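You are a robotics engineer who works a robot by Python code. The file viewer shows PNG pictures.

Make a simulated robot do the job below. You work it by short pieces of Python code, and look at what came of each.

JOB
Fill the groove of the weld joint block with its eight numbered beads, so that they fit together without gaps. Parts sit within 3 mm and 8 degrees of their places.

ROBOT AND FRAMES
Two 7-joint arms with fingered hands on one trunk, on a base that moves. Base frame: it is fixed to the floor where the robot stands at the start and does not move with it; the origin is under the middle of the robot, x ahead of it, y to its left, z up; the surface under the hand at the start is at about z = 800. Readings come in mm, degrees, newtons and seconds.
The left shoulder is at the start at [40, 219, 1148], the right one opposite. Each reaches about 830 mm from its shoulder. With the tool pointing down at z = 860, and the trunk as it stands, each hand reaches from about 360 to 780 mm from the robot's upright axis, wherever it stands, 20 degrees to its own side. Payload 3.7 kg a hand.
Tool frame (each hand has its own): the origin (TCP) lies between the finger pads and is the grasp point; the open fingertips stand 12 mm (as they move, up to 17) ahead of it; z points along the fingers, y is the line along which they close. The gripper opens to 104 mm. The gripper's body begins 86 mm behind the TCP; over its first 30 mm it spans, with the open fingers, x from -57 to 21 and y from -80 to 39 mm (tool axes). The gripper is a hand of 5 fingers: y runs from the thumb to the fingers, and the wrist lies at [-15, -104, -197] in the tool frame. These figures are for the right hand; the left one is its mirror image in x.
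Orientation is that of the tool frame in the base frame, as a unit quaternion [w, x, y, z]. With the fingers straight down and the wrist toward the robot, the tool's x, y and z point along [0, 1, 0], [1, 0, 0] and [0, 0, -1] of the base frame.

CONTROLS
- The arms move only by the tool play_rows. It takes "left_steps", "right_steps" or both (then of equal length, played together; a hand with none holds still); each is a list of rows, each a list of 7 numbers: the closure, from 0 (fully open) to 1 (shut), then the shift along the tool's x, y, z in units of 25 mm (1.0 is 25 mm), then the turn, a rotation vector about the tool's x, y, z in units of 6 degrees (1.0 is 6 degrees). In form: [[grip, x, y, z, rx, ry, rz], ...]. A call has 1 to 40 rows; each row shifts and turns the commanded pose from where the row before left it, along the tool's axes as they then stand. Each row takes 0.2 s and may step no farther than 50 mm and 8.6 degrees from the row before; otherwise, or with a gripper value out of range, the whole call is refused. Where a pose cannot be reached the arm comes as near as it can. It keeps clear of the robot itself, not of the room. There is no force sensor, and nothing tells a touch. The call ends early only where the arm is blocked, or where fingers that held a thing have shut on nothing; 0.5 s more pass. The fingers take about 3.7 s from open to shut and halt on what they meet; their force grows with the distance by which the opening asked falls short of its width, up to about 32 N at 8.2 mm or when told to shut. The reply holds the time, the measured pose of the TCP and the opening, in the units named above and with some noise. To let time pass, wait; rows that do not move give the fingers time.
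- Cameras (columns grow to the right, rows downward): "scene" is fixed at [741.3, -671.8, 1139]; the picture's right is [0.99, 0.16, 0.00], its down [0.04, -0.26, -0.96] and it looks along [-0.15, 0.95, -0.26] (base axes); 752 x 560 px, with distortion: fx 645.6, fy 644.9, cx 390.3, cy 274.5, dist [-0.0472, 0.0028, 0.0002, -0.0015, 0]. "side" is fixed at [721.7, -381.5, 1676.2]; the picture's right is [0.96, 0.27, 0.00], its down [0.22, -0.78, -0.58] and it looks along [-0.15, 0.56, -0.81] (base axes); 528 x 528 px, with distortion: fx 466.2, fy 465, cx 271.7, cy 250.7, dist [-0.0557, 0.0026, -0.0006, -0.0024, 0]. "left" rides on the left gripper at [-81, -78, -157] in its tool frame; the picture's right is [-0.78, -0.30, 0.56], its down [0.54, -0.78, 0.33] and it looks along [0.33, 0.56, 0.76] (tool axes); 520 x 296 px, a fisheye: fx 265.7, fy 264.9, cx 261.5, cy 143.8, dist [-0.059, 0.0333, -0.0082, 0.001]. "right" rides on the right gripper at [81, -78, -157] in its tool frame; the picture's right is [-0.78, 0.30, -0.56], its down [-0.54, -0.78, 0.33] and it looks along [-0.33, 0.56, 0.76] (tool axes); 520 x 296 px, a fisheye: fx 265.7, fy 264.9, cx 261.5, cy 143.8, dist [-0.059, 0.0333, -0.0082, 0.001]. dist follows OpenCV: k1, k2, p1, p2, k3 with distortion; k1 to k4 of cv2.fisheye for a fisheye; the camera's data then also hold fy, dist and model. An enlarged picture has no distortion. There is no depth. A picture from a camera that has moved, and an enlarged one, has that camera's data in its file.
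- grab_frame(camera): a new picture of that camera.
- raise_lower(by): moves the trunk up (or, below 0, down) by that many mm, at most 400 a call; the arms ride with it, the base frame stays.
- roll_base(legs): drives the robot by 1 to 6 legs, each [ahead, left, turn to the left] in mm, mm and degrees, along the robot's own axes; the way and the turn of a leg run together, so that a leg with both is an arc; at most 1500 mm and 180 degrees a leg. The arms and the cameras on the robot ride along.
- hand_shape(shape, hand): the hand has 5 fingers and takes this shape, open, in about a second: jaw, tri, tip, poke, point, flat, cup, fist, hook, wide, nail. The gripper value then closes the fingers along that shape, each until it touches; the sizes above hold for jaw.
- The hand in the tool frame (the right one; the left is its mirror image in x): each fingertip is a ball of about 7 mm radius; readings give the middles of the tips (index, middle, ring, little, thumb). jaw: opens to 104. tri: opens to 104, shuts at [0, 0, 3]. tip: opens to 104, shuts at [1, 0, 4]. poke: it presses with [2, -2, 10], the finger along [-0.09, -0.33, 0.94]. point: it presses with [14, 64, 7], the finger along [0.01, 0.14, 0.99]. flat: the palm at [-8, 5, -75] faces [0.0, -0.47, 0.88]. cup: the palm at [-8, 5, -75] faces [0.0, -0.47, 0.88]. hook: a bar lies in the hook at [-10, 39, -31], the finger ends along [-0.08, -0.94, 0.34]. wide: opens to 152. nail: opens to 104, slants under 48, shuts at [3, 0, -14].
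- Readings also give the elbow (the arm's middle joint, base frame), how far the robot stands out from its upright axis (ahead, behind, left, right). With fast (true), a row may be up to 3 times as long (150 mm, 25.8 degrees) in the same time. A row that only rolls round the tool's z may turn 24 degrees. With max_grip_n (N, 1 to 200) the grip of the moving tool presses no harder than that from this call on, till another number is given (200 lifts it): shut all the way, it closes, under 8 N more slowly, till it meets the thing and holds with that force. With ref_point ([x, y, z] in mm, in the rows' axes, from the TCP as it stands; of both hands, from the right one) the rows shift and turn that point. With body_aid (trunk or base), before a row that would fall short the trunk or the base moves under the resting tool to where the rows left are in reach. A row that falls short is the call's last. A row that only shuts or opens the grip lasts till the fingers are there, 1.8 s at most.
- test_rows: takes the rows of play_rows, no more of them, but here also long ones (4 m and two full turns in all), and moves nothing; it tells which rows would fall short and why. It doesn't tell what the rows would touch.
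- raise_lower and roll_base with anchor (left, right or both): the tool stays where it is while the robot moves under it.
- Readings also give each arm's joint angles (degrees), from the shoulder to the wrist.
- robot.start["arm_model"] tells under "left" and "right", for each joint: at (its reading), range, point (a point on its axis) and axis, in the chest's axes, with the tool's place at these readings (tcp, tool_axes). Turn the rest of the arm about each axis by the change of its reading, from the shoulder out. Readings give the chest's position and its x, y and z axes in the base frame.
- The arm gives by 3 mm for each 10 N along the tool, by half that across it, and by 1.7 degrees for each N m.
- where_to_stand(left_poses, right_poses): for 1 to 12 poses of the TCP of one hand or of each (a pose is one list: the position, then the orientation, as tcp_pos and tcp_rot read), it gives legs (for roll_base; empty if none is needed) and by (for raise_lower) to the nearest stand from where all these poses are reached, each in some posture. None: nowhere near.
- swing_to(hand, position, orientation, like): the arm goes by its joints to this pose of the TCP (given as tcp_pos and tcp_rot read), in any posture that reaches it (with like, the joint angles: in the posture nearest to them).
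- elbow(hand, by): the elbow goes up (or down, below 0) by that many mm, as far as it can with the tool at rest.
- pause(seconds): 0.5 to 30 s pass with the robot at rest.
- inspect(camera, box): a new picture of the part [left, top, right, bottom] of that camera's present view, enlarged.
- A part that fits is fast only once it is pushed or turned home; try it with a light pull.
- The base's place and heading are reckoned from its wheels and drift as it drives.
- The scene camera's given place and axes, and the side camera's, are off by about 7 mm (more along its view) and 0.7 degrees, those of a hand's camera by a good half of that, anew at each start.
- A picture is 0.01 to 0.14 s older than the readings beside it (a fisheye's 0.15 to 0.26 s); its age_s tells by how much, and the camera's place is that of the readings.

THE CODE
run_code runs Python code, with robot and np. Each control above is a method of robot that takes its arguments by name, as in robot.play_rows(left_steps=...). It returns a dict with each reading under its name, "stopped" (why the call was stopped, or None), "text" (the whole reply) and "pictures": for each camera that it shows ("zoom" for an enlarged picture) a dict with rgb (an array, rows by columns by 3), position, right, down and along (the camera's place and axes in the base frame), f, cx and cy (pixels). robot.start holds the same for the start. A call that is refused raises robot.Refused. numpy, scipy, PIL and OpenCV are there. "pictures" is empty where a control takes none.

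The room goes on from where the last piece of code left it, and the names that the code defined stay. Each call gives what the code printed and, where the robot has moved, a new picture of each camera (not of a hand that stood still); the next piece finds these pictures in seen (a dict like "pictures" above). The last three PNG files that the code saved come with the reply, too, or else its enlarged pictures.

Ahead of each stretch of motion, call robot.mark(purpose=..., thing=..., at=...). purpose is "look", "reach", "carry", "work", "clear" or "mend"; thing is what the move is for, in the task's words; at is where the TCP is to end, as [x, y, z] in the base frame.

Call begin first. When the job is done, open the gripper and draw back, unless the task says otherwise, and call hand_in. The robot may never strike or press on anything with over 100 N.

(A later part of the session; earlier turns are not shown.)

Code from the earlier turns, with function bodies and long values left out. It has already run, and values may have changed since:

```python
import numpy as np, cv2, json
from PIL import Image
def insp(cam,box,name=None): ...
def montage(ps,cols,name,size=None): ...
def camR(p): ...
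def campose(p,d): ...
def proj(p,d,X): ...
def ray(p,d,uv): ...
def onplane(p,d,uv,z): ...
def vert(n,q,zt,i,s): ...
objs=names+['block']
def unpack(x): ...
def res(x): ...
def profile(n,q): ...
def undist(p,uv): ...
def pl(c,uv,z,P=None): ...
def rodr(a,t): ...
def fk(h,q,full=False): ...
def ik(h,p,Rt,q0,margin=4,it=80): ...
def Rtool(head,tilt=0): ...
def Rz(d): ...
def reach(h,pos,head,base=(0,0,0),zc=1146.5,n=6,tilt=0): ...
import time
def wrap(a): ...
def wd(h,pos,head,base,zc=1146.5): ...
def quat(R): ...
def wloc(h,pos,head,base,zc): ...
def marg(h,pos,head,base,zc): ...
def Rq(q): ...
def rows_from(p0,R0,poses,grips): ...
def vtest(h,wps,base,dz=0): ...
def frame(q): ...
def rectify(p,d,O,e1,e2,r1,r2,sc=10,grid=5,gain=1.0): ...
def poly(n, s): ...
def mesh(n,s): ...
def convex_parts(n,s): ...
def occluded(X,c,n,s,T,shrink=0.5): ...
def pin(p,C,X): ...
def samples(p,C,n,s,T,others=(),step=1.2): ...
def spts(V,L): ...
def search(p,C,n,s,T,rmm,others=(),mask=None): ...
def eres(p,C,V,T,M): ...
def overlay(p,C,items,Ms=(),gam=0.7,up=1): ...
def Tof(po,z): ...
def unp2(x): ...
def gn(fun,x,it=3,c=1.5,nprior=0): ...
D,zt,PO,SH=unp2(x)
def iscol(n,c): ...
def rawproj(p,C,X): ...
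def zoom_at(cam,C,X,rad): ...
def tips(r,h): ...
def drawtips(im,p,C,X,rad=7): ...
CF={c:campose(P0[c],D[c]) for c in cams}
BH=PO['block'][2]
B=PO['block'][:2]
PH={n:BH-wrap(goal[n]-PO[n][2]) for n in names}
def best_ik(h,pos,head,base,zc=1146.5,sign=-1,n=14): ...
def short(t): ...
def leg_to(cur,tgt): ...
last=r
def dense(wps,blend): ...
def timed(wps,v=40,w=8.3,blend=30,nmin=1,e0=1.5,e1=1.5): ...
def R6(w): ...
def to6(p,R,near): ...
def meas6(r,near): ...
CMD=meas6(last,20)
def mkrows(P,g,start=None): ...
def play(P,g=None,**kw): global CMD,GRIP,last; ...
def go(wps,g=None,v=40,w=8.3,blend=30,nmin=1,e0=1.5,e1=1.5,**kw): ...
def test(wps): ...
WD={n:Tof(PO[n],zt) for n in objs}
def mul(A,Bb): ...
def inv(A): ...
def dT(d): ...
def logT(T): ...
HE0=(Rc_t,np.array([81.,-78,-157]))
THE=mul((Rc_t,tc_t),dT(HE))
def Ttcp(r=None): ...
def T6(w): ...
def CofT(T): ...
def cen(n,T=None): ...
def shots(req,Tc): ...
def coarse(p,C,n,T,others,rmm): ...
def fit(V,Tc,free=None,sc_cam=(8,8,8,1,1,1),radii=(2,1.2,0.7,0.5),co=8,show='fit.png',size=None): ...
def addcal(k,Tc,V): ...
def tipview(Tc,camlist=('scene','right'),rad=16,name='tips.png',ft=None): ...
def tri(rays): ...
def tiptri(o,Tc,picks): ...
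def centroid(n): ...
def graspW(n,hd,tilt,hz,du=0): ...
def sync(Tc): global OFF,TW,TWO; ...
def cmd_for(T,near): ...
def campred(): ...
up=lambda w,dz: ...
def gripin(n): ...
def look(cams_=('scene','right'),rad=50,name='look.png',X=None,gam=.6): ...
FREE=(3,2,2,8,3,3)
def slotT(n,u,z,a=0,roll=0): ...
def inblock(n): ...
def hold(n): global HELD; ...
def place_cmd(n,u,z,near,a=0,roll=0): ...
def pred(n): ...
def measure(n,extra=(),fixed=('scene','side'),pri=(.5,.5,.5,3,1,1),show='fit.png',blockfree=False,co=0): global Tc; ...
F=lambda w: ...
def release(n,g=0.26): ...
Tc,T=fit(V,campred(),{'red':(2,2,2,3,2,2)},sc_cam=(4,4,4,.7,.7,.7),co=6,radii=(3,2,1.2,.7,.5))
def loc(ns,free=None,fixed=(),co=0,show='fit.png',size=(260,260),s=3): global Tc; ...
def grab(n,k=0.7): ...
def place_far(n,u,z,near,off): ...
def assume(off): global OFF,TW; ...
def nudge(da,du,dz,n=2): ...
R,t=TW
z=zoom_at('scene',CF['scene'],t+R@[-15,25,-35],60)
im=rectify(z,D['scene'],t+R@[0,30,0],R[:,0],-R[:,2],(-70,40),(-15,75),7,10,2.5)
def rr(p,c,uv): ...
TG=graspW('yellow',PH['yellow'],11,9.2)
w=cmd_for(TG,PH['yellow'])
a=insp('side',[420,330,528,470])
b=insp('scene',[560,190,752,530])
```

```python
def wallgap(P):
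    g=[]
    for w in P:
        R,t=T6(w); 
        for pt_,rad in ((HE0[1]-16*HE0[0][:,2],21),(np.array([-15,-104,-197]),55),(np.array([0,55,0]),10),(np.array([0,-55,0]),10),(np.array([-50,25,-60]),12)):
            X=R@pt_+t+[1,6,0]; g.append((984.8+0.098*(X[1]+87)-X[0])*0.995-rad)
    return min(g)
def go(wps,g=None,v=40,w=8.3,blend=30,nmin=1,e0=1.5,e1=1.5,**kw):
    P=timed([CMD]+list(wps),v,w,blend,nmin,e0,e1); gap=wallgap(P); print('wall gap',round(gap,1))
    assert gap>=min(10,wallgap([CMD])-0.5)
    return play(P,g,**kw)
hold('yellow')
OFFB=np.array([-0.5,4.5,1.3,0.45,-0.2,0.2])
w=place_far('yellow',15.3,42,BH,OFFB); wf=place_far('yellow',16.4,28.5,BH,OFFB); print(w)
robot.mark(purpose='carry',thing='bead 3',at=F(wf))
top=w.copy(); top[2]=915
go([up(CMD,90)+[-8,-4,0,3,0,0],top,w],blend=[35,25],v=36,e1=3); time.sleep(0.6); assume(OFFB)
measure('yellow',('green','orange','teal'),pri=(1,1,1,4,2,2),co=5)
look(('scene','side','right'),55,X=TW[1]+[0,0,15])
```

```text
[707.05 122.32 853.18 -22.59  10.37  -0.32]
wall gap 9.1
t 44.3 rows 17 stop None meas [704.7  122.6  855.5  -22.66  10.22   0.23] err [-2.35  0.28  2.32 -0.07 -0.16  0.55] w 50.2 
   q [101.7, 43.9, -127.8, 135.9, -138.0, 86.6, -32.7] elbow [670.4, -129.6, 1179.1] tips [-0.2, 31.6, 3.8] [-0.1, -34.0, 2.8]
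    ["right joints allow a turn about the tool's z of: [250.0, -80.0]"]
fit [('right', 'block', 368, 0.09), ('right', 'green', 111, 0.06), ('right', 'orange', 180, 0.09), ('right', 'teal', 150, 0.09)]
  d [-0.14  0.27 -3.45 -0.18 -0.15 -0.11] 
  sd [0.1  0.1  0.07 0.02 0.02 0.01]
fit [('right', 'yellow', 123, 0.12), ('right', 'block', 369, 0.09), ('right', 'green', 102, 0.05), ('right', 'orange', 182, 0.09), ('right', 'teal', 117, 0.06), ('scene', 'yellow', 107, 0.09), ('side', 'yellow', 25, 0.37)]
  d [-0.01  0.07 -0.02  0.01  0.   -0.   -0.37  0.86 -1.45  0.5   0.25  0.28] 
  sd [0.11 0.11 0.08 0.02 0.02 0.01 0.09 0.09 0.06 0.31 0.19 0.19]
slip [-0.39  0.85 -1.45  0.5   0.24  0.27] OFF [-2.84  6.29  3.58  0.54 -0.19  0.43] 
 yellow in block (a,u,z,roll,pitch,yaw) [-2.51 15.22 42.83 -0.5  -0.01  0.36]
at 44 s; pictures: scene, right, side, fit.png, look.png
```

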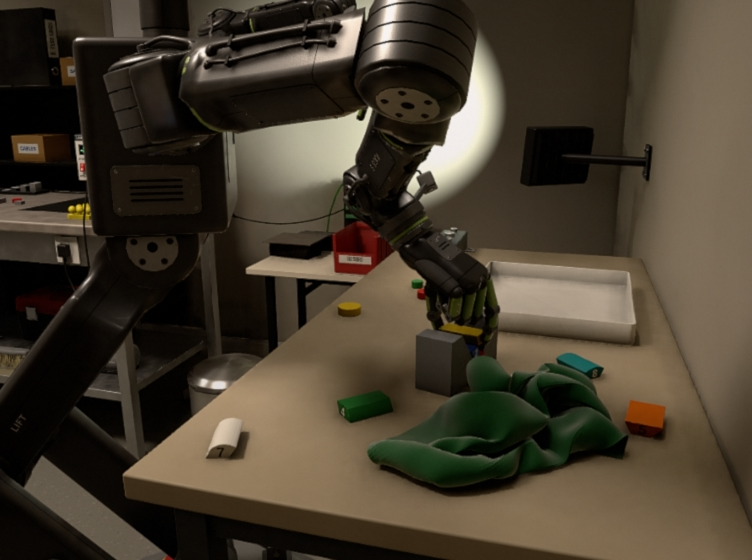

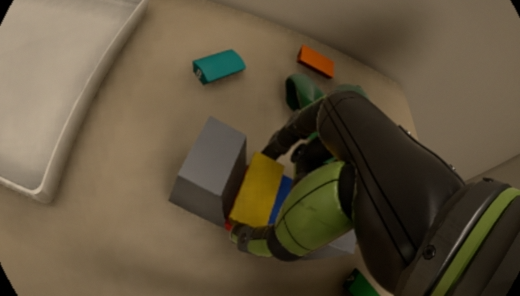

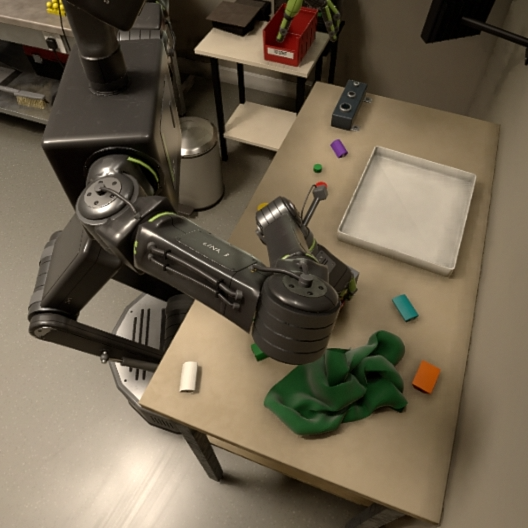

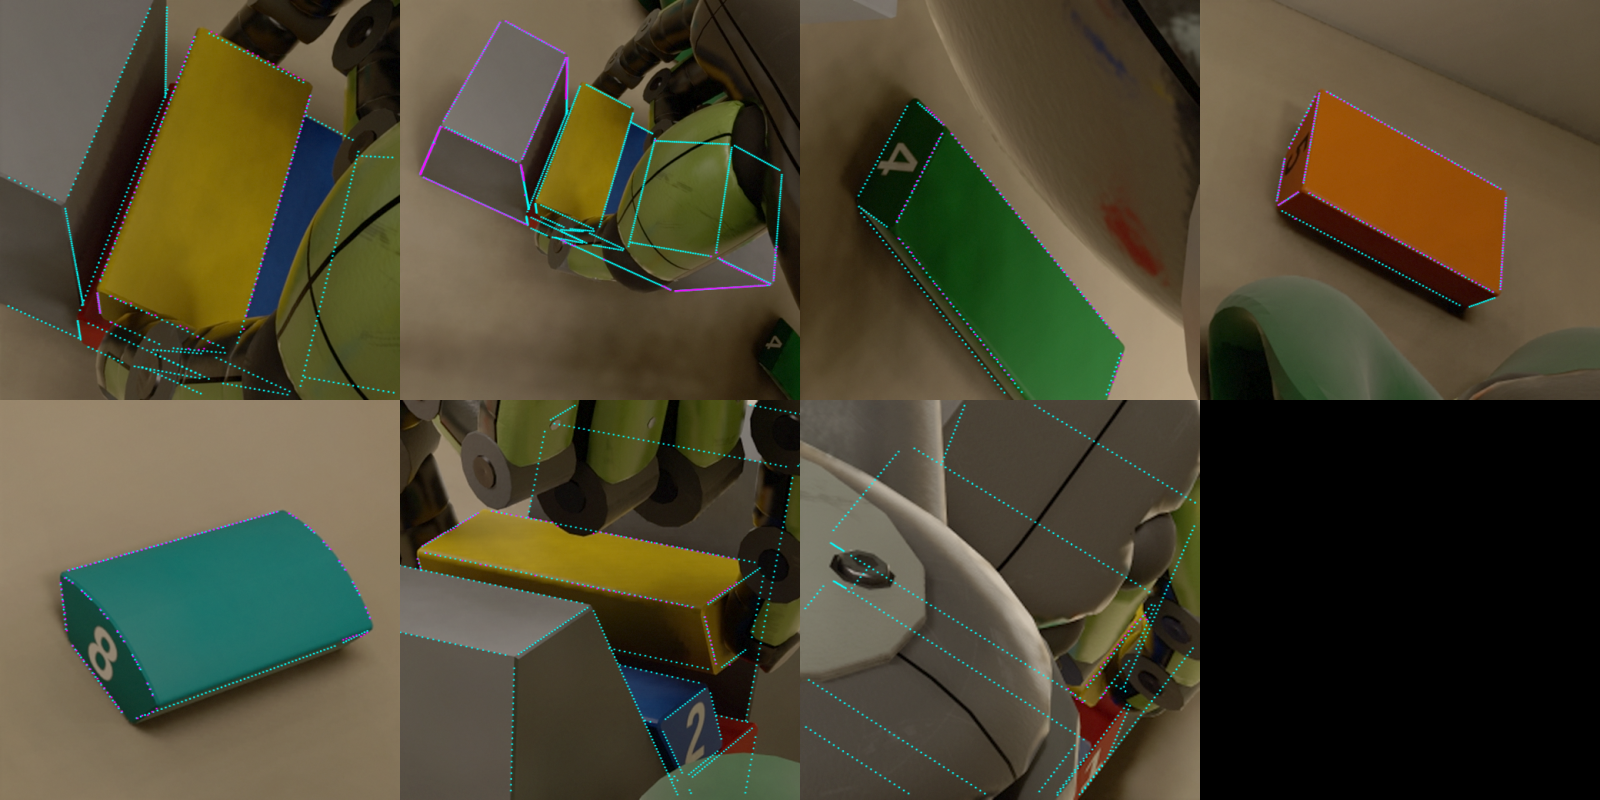

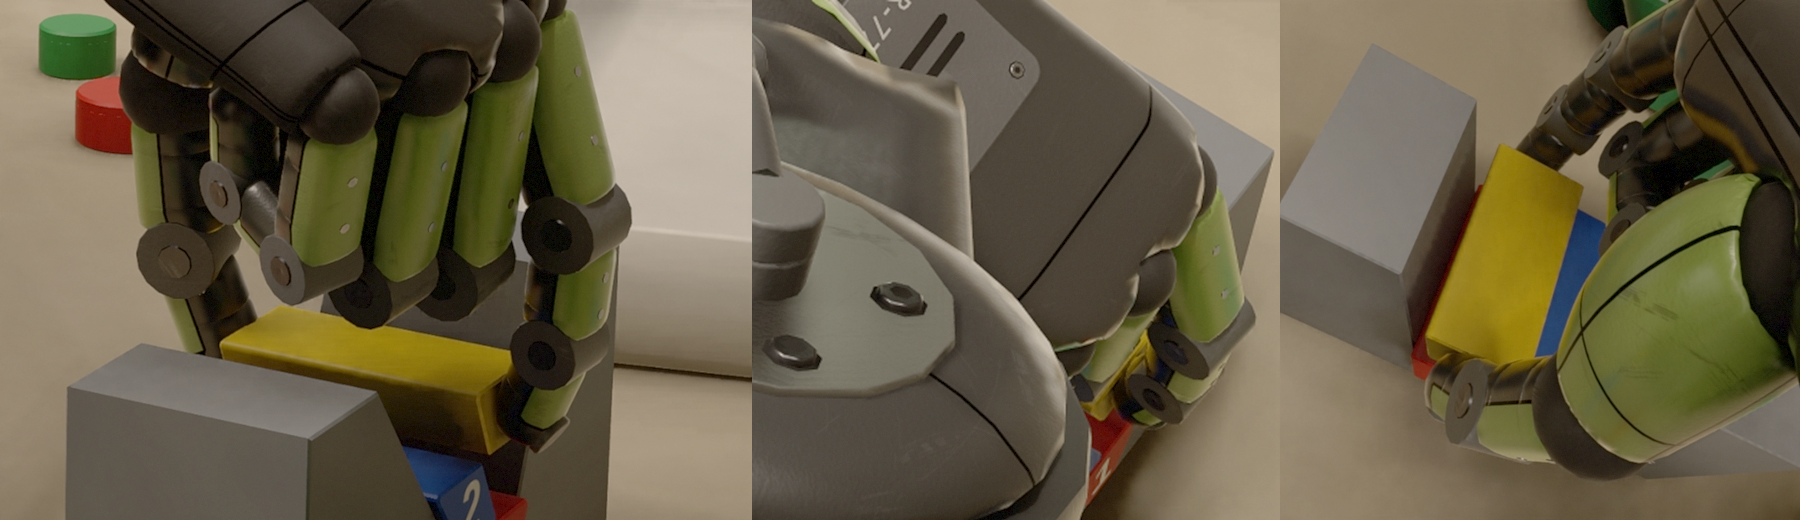

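```python
z=zoom_at('scene',CF['scene'],TW[1]+[0,0,15],55); Rb,tb=WD['block']
def on_u(z,uv,u):
    c,v=rr(z,'scene',uv); c=(c-tb)@Rb; v=v@Rb; return c+v*(u-c[1])/v[1]
print(on_u(z,(290,305),-44.5),on_u(z,(290,305),-42),on_u(z,(362,327),-29))
hold('yellow')
w=place_cmd('yellow',15.9,32,BH,a=-0.5,roll=-3); print(w,CMD)
assert w[4]<CMD[4]
go([w],v=5); time.sleep(0.6)
measure('yellow',('green','orange','teal'),fixed=('scene',),show=None); look(('scene','right'),45,X=TW[1]+[0,0,10])
```

```text
[  7.74 -44.5   85.1 ] [  6.49 -42.    84.13] [ 14.97 -29.    77.56]
[709.39 122.7  842.39 -22.96   7.87  -0.32] [707.05 122.32 853.18 -22.59  10.37  -0.32]
wall gap 231.6
t 45.5 rows 4 stop None meas [707.7  121.6  844.6  -23.14   7.98  -0.19] err [-1.69 -1.1   2.21 -0.18  0.11  0.14] w 50.2 
   q [100.4, 41.9, -128.0, 133.6, -136.8, 87.3, -33.1] elbow [676.7, -120.0, 1175.5] tips [-0.2, 31.6, 3.8] [-0.1, -34.0, 2.8]
    ["right joints allow a turn about the tool's z of: [250.0, -80.0]"]
fit [('right', 'block', 373, 0.09), ('right', 'green', 102, 0.05), ('right', 'orange', 175, 0.1), ('right', 'teal', 151, 0.1)]
  d [0.17 1.37 1.88 0.26 0.09 0.4 ] 
  sd [0.1  0.11 0.08 0.02 0.02 0.01]
fit [('right', 'yellow', 128, 0.04), ('right', 'block', 373, 0.09), ('right', 'green', 91, 0.03), ('right', 'orange', 175, 0.09), ('right', 'teal', 117, 0.06), ('scene', 'yellow', 78, 0.05)]
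  d [-0.    0.01 -0.04  0.    0.   -0.    0.32 -0.47  1.63 -0.29 -0.3   0.01] 
  sd [0.1  0.11 0.09 0.02 0.02 0.01 0.1  0.09 0.07 0.37 0.23 0.18]
slip [ 0.3  -0.45  1.6  -0.29 -0.3   0.01] OFF [-2.45  5.19  1.88  0.31  0.03  0.07] 
 yellow in block (a,u,z,roll,pitch,yaw) [ 0.07 15.59 31.89 -2.49 -0.05 -0.24]
at 45 s; pictures: scene, right, side, look.png
```

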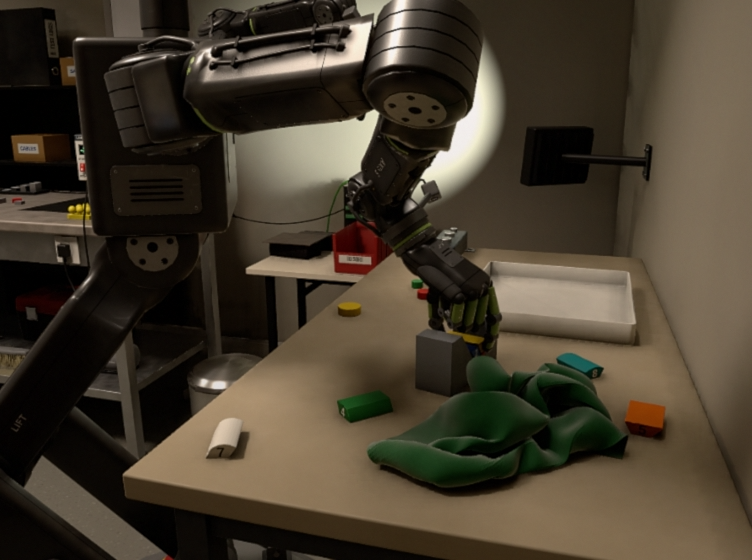

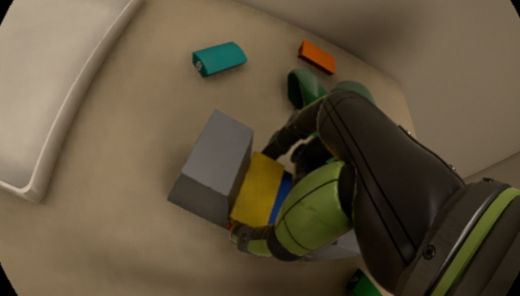

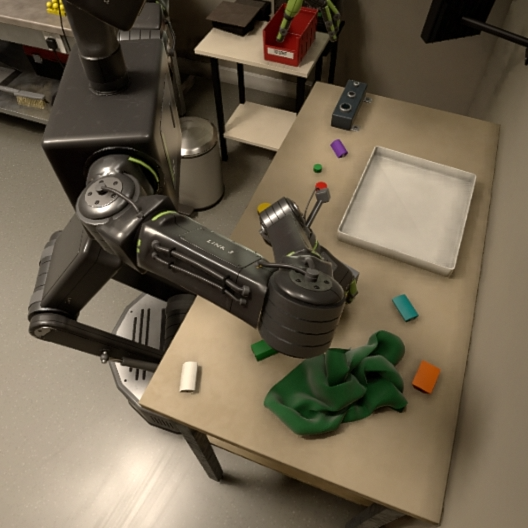

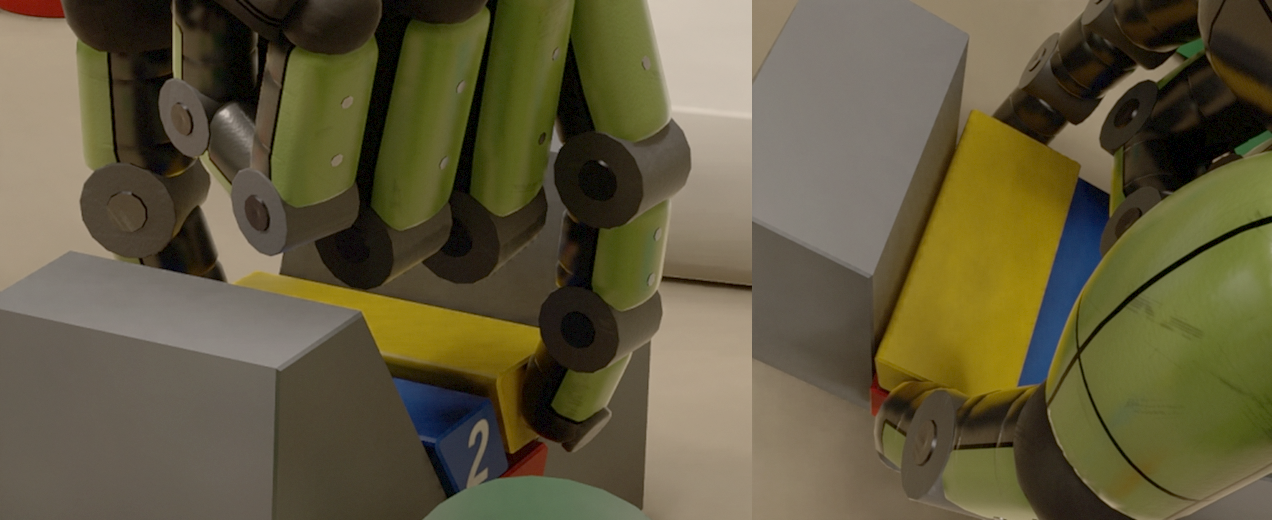

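```python
nudge(-0.2,0.5,-3.8); time.sleep(0.8)
measure('yellow',('green','orange','teal'),fixed=('scene',),show=None); look(('scene','right'),45,X=TW[1]+[0,0,10])
def seq(n,tilt,zs,var=-180):
    x,y=WD[n][1][:2];h=PH[n]+var
    return [(x,y-5,895,h,tilt,0),(x,y-5,810,h,tilt,0),(x,y-5,895,h,tilt,0),(*B,915,BH+var,tilt,0),(*B,zs,BH+var,tilt,0),(*B,915,BH+var,tilt,0)]
print(test([up(CMD,75)]+seq('green',-8,852)))
for t in (14,18,22): print(t,test([up(CMD,75)]+seq('green',-8,852)+seq('orange',t,852)),wallgap([seq('orange',t,852)[1]]))
```

```text
t 46.2 rows 2 stop None meas [707.5  123.2  840.4  -23.24   8.08  -0.24] err [-1.9  -0.04  1.81 -0.28  0.21  0.08] w 50.2 
   q [99.8, 41.6, -128.1, 133.3, -137.3, 87.2, -32.9] elbow [676.6, -119.4, 1176.4] tips [-0.2, 31.6, 3.8] [1.2, -33.9, 2.5]
    ["right joints allow a turn about the tool's z of: [250.0, -80.0]"]
fit [('right', 'block', 361, 0.09), ('right', 'green', 109, 0.08), ('right', 'orange', 184, 0.11), ('right', 'teal', 126, 0.07)]
  d [ 0.69 -0.95 -0.34 -0.05 -0.01  0.01] 
  sd [0.1  0.1  0.07 0.02 0.02 0.01]
fit [('right', 'yellow', 120, 0.06), ('right', 'block', 360, 0.1), ('right', 'green', 99, 0.07), ('right', 'orange', 183, 0.1), ('right', 'teal', 116, 0.05), ('scene', 'yellow', 46, 0.23)]
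  d [-0.04  0.04 -0.01  0.01  0.01 -0.    0.08 -0.91  1.44 -3.37  0.72 -0.16] 
  sd [0.1  0.11 0.08 0.02 0.02 0.01 0.13 0.13 0.15 0.55 0.35 0.21]
slip [ 0.06 -0.91  1.44 -3.37  0.71 -0.17] OFF [-1.96  4.89  2.78  0.28  0.03  0.11] 
 yellow in block (a,u,z,roll,pitch,yaw) [ 0.67 16.45 28.8   0.59 -1.03 -0.41]
(12, 'ok')
14 (24, 'ok') -0.8801328085544675
18 (24, 'ok') 11.931443032400779
22 (24, 'ok') 24.886091048380393
at 46 s; pictures: scene, right, side, look.png
```

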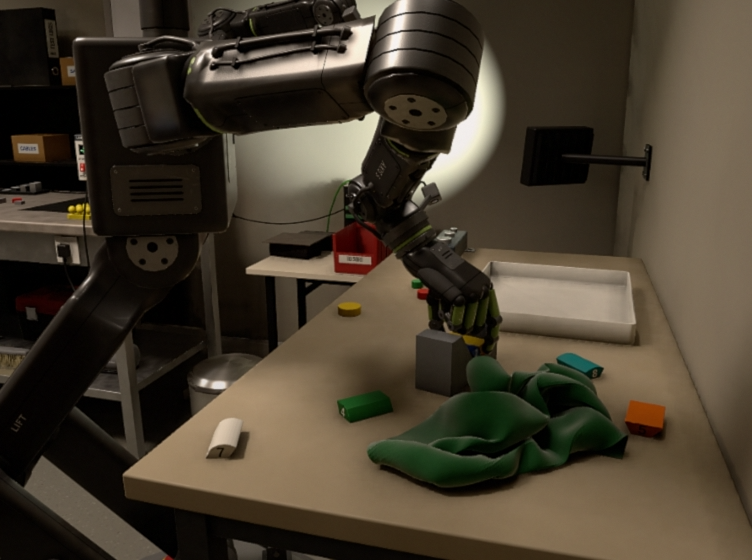

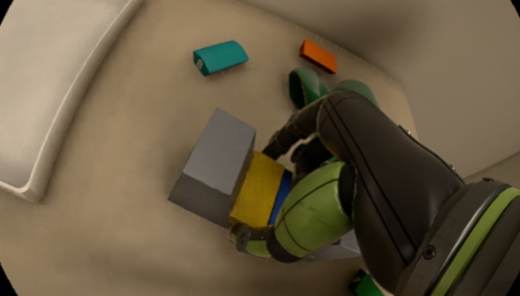

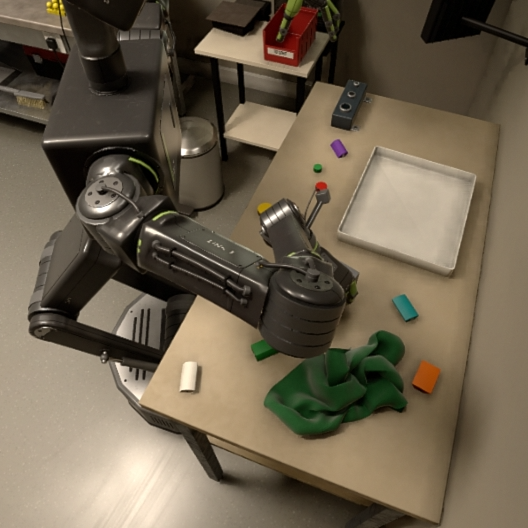

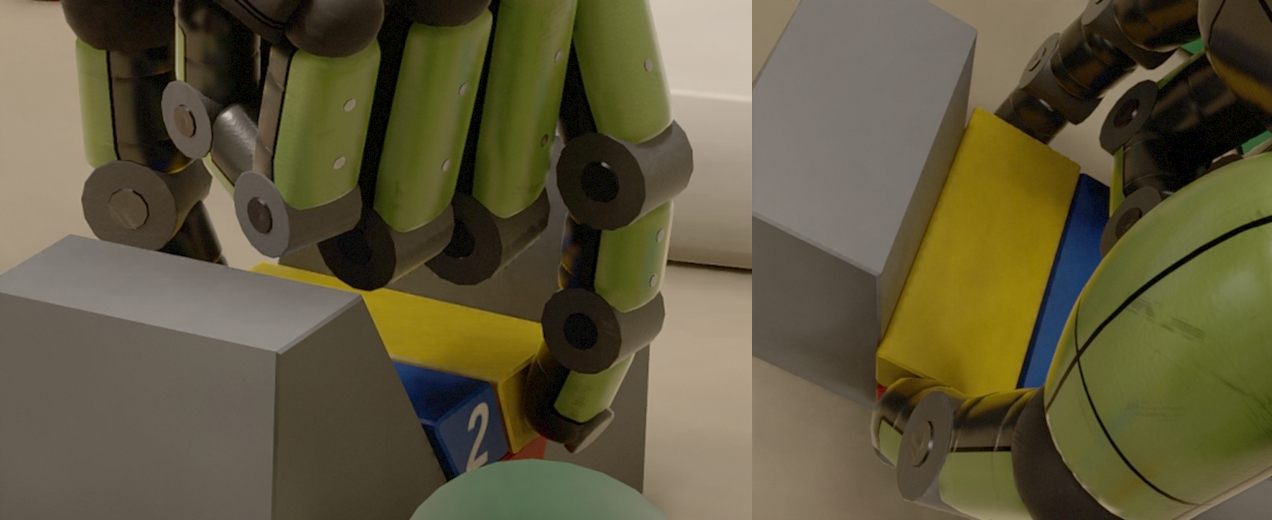

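```python
release('bead 3',0.28)
hd=PH['green']-180
TG=graspW('green',hd,-5,8.8); w=cmd_for(TG,hd)
robot.mark(purpose='reach',thing='bead 4',at=F(w))
top=CMD.copy(); top[2]=918
go([top,up(w,95),up(w,30)],blend=[22,25],e1=2.5); time.sleep(1.5)
SM=(1,1,1,3,1,1)
V=loc([n for n in objs if n not in('blue','yellow')],{'blue':SM,'yellow':SM},[('scene','yellow'),('scene','blue')],co=8,s=4); print(inblock('blue'),inblock('yellow')); gripin('green')
```

```text
t 47.5 rows 1 stop None meas [707.4  123.2  840.4  -23.24   8.08  -0.24] err [-2.   -0.04  1.81 -0.28  0.21  0.08] w 75.1 
   q [99.7, 41.5, -128.1, 133.2, -137.4, 87.2, -32.8] elbow [680.7, -118.1, 1173.8] tips [0.0, 44.8, 4.1] [-0.2, -46.5, 3.2]
    ["right joints allow a turn about the tool's z of: [250.0, -80.0]"]
wall gap 226.3
t 51.7 rows 19 stop None meas [ 601.3   -17.6   845.   -140.07   -4.99   -0.69] err [-2.65 -1.44  4.13 -0.11  0.04 -0.58] w 75.1 
   q [99.1, 61.0, -123.8, 122.4, -73.1, 92.7, 35.0] elbow [625.7, -211.4, 1163.7] tips [0.0, 44.8, 4.1] [-0.2, -46.5, 3.2]
    ["right joints allow a turn about the tool's z of: [160.0, -60.0]"]
fit [('right', 'green', 159, 0.1), ('right', 'white', 108, 0.12), ('scene', 'yellow', 93, 0.03), ('scene', 'blue', 55, 0.1)]
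  d [ 5.82 -2.29  0.74 -0.54 -0.57 -0.29  0.03  0.12 -0.24  1.32  0.97 -0.52  0.57  0.01  0.69  1.17 -0.79 -0.51] 
  sd [0.88 0.73 0.37 0.16 0.2  0.15 0.42 0.86 0.46 0.91 0.68 0.59 0.41 0.85 0.37 0.75 0.32 0.49]
OFF [-3.73  4.81  5.19  0.33  0.15  0.94] W-reading [-1.09  6.26  1.07  0.44  0.11  1.52]
[-0.97  0.47 28.9  -0.77 -0.08 -0.18] [ 0.09 16.44 29.49 -0.58 -0.24 -0.93]
pinch point in green [-1.75  6.06 41.22] centroid [3.19 7.18] y axis [-1.   -0.   -0.01]
at 52 s; pictures: scene, right, side, fit.png
```

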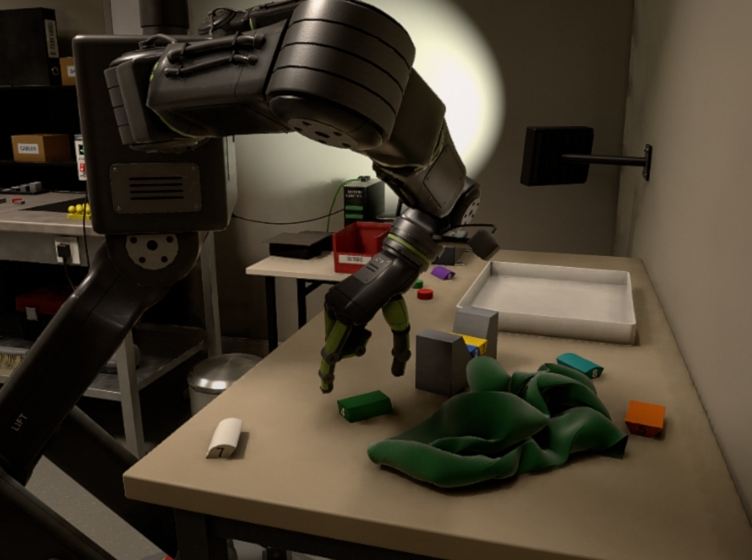

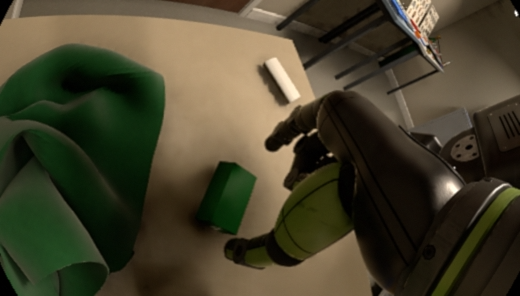

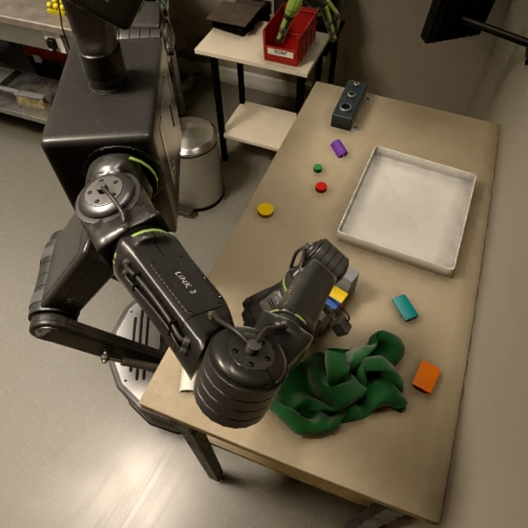

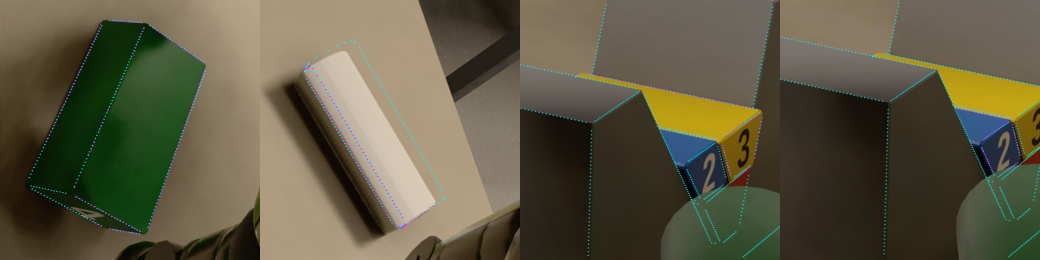

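```python
WR=np.array([-0.6,5.7,1.0,0.45,0.0,0.05])
def campred(): return mul(T6(meas6(last,CMD[3])+WR),THE)
def loc(ns,free=None,fixed=(),co=0,show='fit.png',size=(300,300),s=2,sr=.25):
    global Tc
    V=shots([('right',n) for n in ns]+list(fixed),campred())
    Tc,T=fit(V,campred(),free,sc_cam=(s,s,s,sr,sr,sr),co=co,radii=(3,2,1.2,.7,.5),show=show,size=size); sync(Tc)
    for n in (free or {}): WD[n]=T[n]
    print('OFF',OFF,'W-reading',to6(TW[1],TW[0],CMD[3])-meas6(last,CMD[3])); return V
V=loc(('green',),co=5); gripin('green')
TG=graspW('green',hd,-5,8.6); w=cmd_for(TG,hd); print(w)
assert abs(w[2]-809.5)<2.5
go([up(w,14),w],v=12,blend=6); time.sleep(1.5)
V=loc(('green',),co=5); gripin('green'); look()
```

```text
fit [('right', 'green', 179, 0.06)]
  d [ 0.18  0.47  0.49 -0.18 -0.01 -0.06] 
  sd [0.8  0.81 0.4  0.21 0.2  0.17]
OFF [-3.39  5.3   4.64  0.27 -0.04 -0.36] W-reading [-0.75  6.74  0.52  0.38 -0.08  0.21]
pinch point in green [-1.28  6.22 40.67] centroid [3.19 7.18] y axis [-1.    0.    0.01]
[ 606.83  -17.69  808.81 -139.95   -4.96    0.36]
wall gap 229.5
t 53.1 rows 5 stop None meas [ 606.1   -18.7   811.9  -140.     -4.97    0.08] err [-0.73 -1.01  3.09 -0.05 -0.02 -0.28] w 75.1 
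   q [94.5, 59.6, -124.8, 119.4, -77.1, 88.8, 33.4] elbow [632.9, -203.0, 1149.3] tips [0.0, 44.8, 4.1] [-0.2, -46.5, 3.2]
    ["right joints allow a turn about the tool's z of: [160.0, -70.0]"]
fit [('right', 'green', 198, 0.09)]
  d [-0.69  0.3   1.34 -0.17 -0.05 -0.17] 
  sd [0.71 0.7  0.37 0.2  0.2  0.16]
OFF [-1.46  5.15  2.49  0.43 -0.13 -0.01] W-reading [-0.73  6.15 -0.61  0.49 -0.11  0.27]
pinch point in green [1.37 1.82 6.44] centroid [3.19 7.18] y axis [-1.   -0.   -0.01]
at 53 s; pictures: scene, right, side, fit.png, look.png
```

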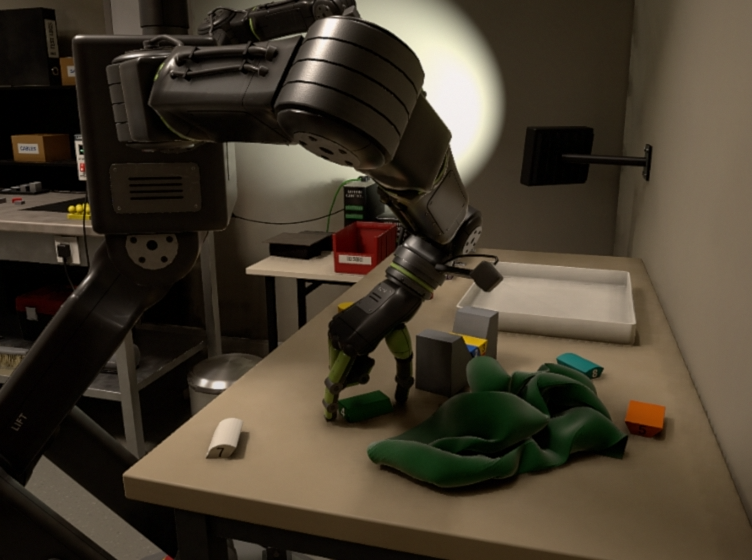

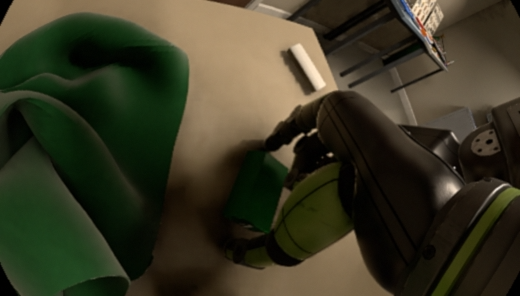

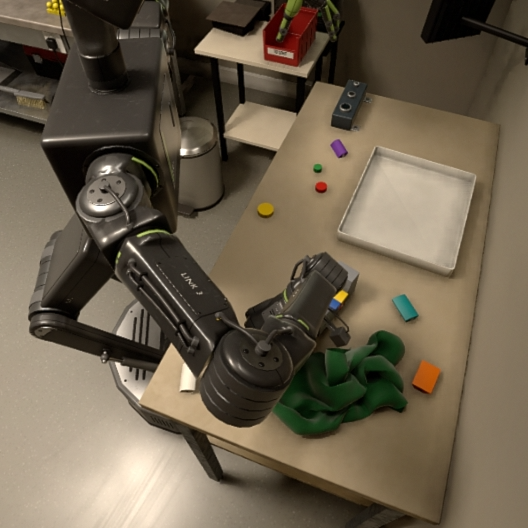

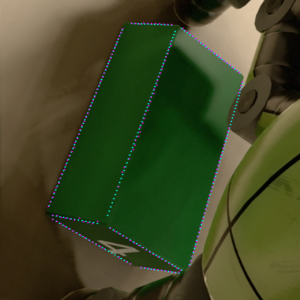

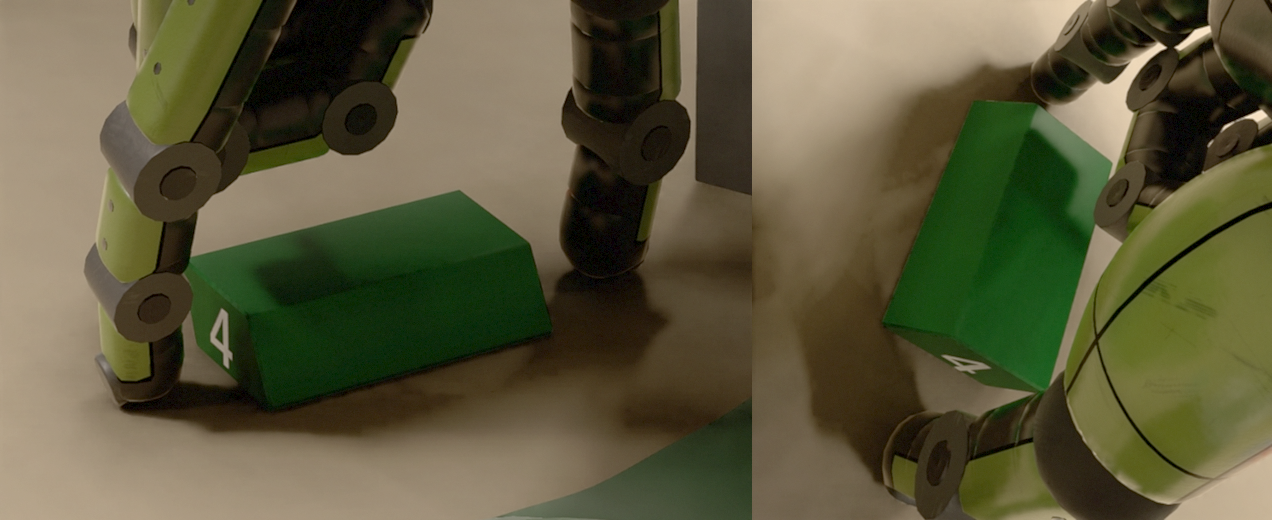

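```python
grab('green',1.0); time.sleep(0.8)
V=loc(('green',),{'green':FREE},[('scene','green')],s=1.2); gripin('green'); look()
```

```text
t 54.4 rows 2 stop None meas [ 602.8   -17.4   812.7  -140.01   -4.97    0.34] err [-2.11  0.09  1.74 -0.06 -0.01 -0.02] w 51.3 
   q [94.7, 59.8, -124.7, 120.2, -77.2, 88.7, 34.0] elbow [632.9, -203.0, 1149.3] tips [0.3, 34.2, 3.9] [0.2, -32.0, 2.0]
    ["right joints allow a turn about the tool's z of: [160.0, -70.0]"]
fit [('right', 'green', 167, 0.06), ('scene', 'green', 147, 0.05)]
  d [-0.96  0.35 -0.78 -0.12 -0.04  0.15 -0.84  0.07  0.56 -0.9  -0.17 -0.59] 
  sd [0.66 0.94 0.62 0.22 0.19 0.21 0.5  0.91 0.51 0.26 0.23 0.27]
OFF [-1.13  6.1   2.42  0.22  0.07  0.08] W-reading [0.98 6.01 0.68 0.28 0.08 0.1 ]
pinch point in green [1.75 3.54 8.02] centroid [3.19 7.18] y axis [-1.   -0.01 -0.  ]
at 54 s; pictures: scene, right, side, fit.png, look.png
```

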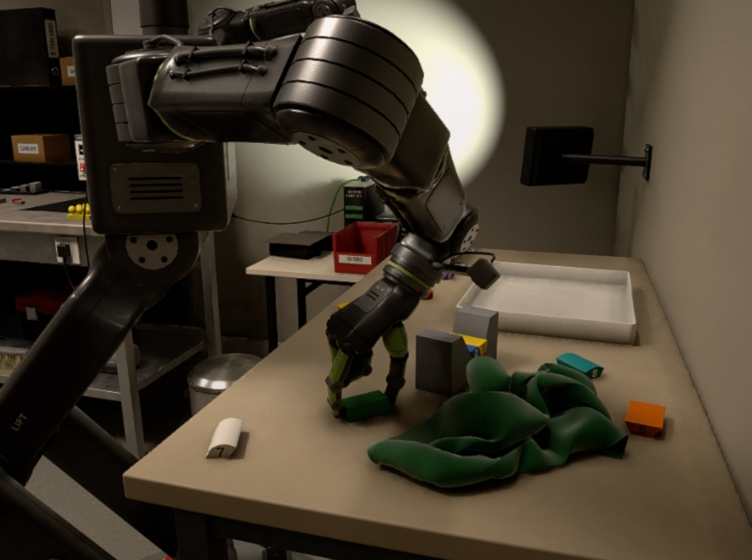

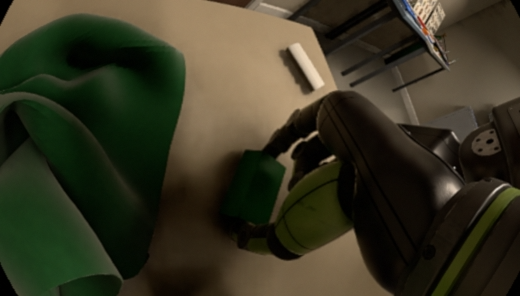

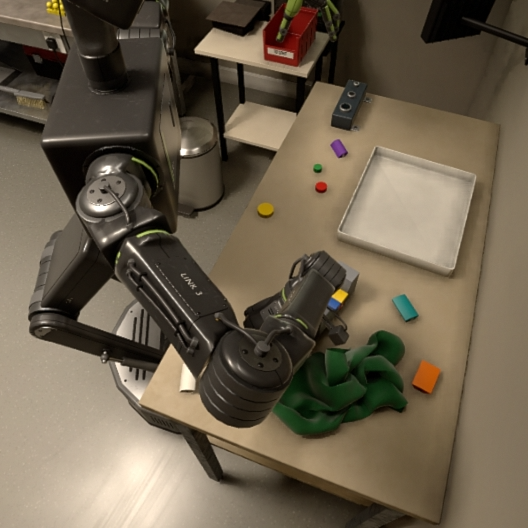

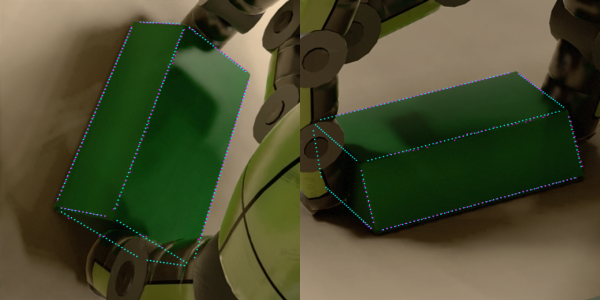

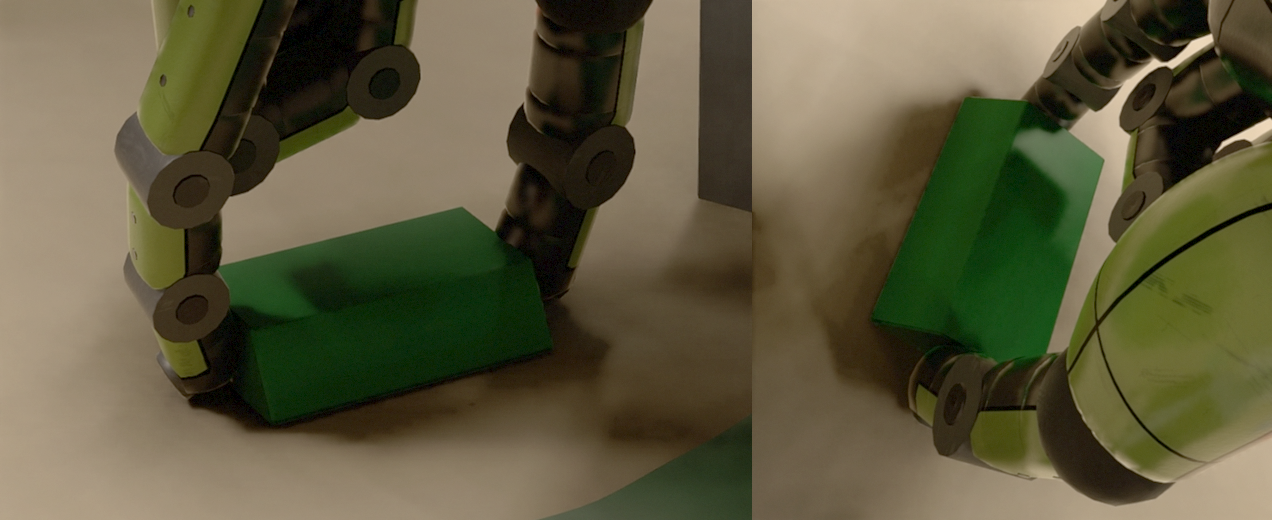

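```python
hold('green')
OFFB=np.array([-1.5,5.0,2.2,0.35,-0.1,0.0])
w=place_far('green',11.5,54,BH-180,OFFB); wf=place_far('green',15.3,43.3,BH-180,OFFB); print(w)
robot.mark(purpose='carry',thing='bead 4',at=F(wf))
top=w.copy(); top[2]=915
go([up(CMD,102),top,w],blend=[22,22],v=36,e1=3); time.sleep(1.5); assume(OFFB)
measure('green',(),pri=(1,1,1,4,2,2),co=0)
look(('scene','side','right'),55,X=TW[1]+[0,0,5])
```

```text
[ 710.16  123.03  864.67 -202.15   -5.68    0.28]
wall gap 140.9
t 57.7 rows 14 stop None meas [ 708.3   123.3   864.2  -202.12   -5.47    0.09] err [-1.86  0.27 -0.47  0.03  0.22 -0.19] w 51.1 
   q [97.4, 49.3, -116.3, 94.9, -47.2, 71.6, 70.0] elbow [660.7, -155.5, 1166.2] tips [0.3, 34.2, 3.9] [0.2, -32.0, 2.0]
    ["right joints allow a turn about the tool's z of: [70.0, -260.0]"]
fit [('right', 'block', 252, 0.07)]
  d [0.09 1.8  0.85 0.38 0.21 0.21] 
  sd [0.35 0.5  0.32 0.15 0.1  0.13]
fit [('right', 'green', 158, 0.13), ('right', 'block', 242, 0.1), ('scene', 'green', 129, 0.09), ('side', 'green', 50, 0.06)]
  d [ 0.11 -0.05  0.28 -0.11 -0.07  0.24  0.61  0.22  0.05  0.52 -0.77  0.21] 
  sd [0.28 0.34 0.21 0.1  0.09 0.1  0.1  0.13 0.09 0.27 0.19 0.21]
slip [ 0.41  0.18  0.45  0.68 -0.74  0.43] OFF [-2.16  7.2  -0.42  0.29  0.45 -0.59] 
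 green in block (a,u,z,roll,pitch,yaw) [-1.16 13.36 51.89  0.12 -0.16  0.36]
at 58 s; pictures: scene, right, side, fit.png, look.png
```

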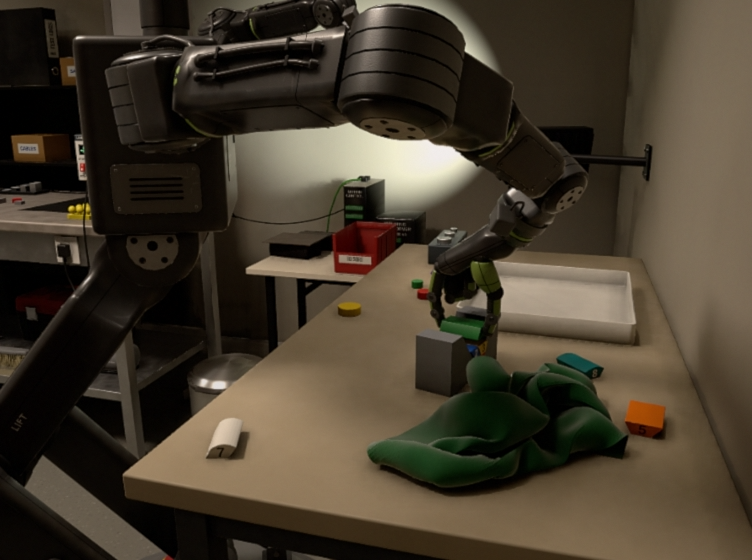

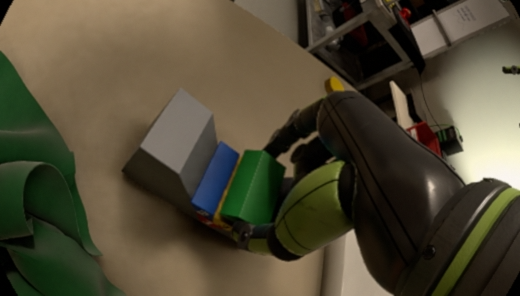

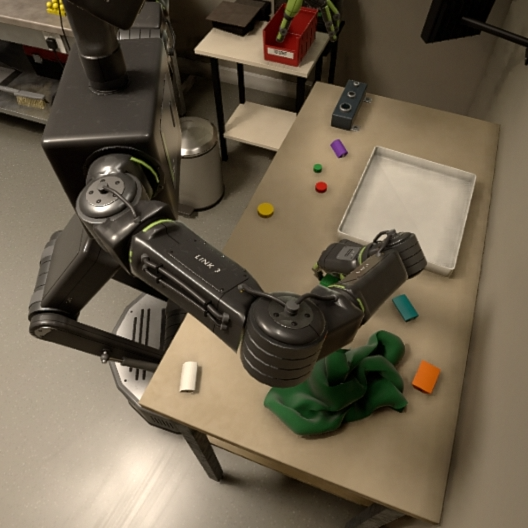

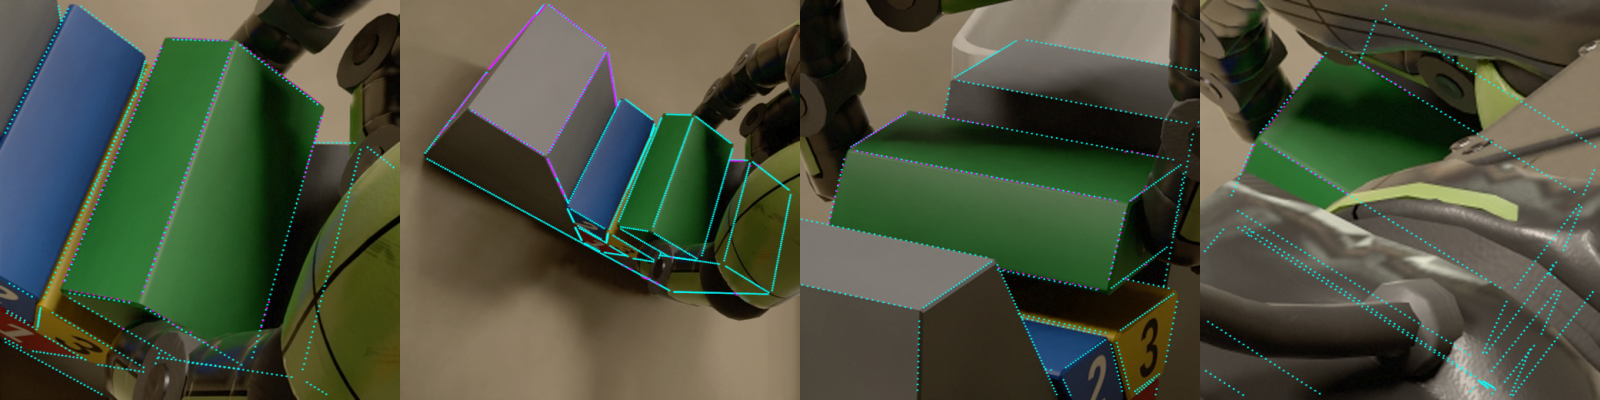

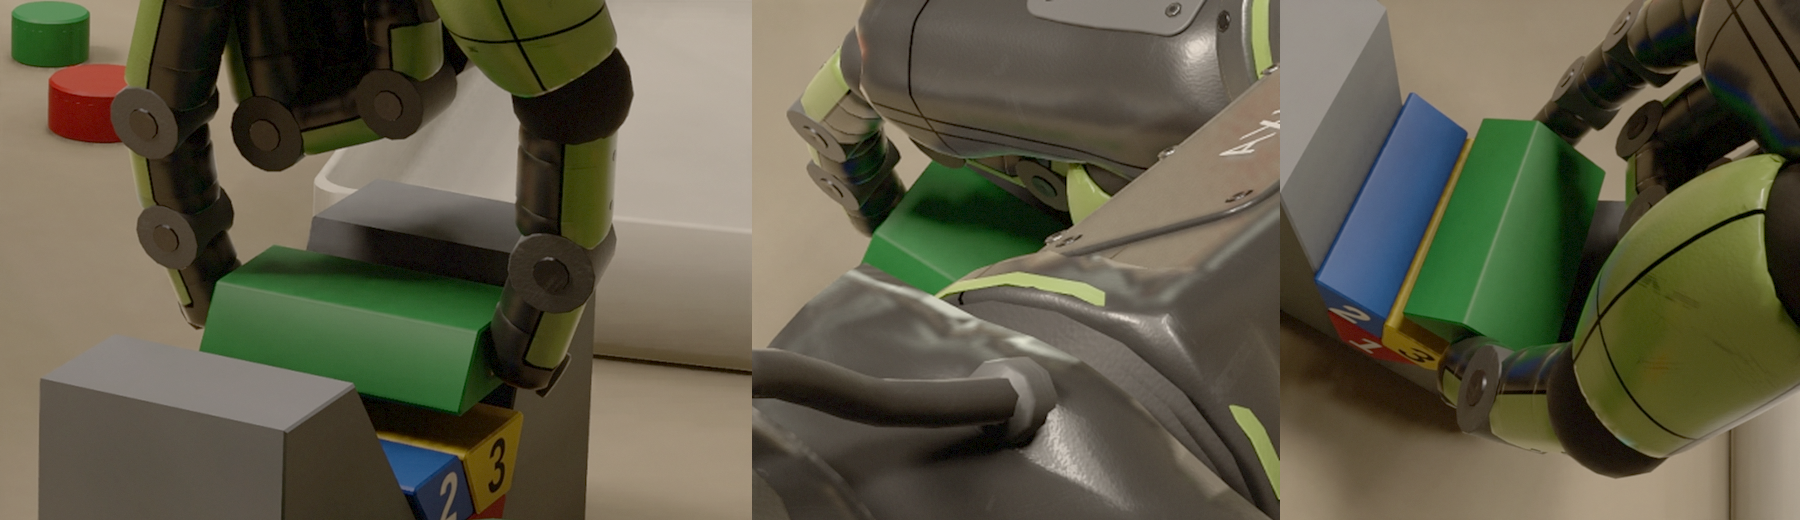

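```python
hold('green')
go([place_cmd('green',15.4,44.2,BH-180,a=-0.2)],v=4); time.sleep(1.5)
measure('green',('blue',),show=None,blockfree=True); look(('scene','right'),42,X=TW[1]+[0,0,3])
```

```text
wall gap 138.9
t 58.8 rows 4 stop None meas [ 711.6   124.9   858.6  -202.63   -5.41    0.16] err [-0.3   0.37  1.63 -0.11  0.16  0.04] w 51.1 
   q [96.5, 48.9, -116.4, 94.0, -47.3, 71.2, 69.7] elbow [665.1, -151.3, 1164.0] tips [0.3, 34.2, 3.9] [0.2, -32.0, 2.0]
    ["right joints allow a turn about the tool's z of: [70.0, -260.0]"]
fit [('right', 'block', 227, 0.16), ('right', 'blue', 86, 0.08), ('scene', 'block', 390, 0.05)]
  d [ 2.07  3.35  0.08  1.16 -0.78  0.44  0.08 -0.07  0.   -0.   -0.   -0.03] 
  sd [0.3  0.38 0.3  0.11 0.1  0.12 0.05 0.07 0.01 0.01 0.01 0.04]
fit [('right', 'green', 161, 0.07), ('right', 'block', 222, 0.14), ('right', 'blue', 75, 0.03), ('scene', 'green', 125, 0.13), ('side', 'green', 40, 0.17), ('scene', 'block', 378, 0.04)]
  d [ 0.1   0.37  0.11  0.07 -0.05  0.17 -0.18  0.   -0.13 -0.42  0.38 -0.08] 
  sd [0.28 0.34 0.21 0.1  0.09 0.1  0.1  0.13 0.1  0.34 0.19 0.19]
slip [-0.23  0.    0.1  -0.27  0.28 -0.02] OFF [-1.54  5.77  1.55  0.89  1.51 -0.58] 
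 green in block (a,u,z,roll,pitch,yaw) [ 0.67 14.13 46.33 -1.33  0.27  0.62]
at 59 s; pictures: scene, right, side, look.png
```

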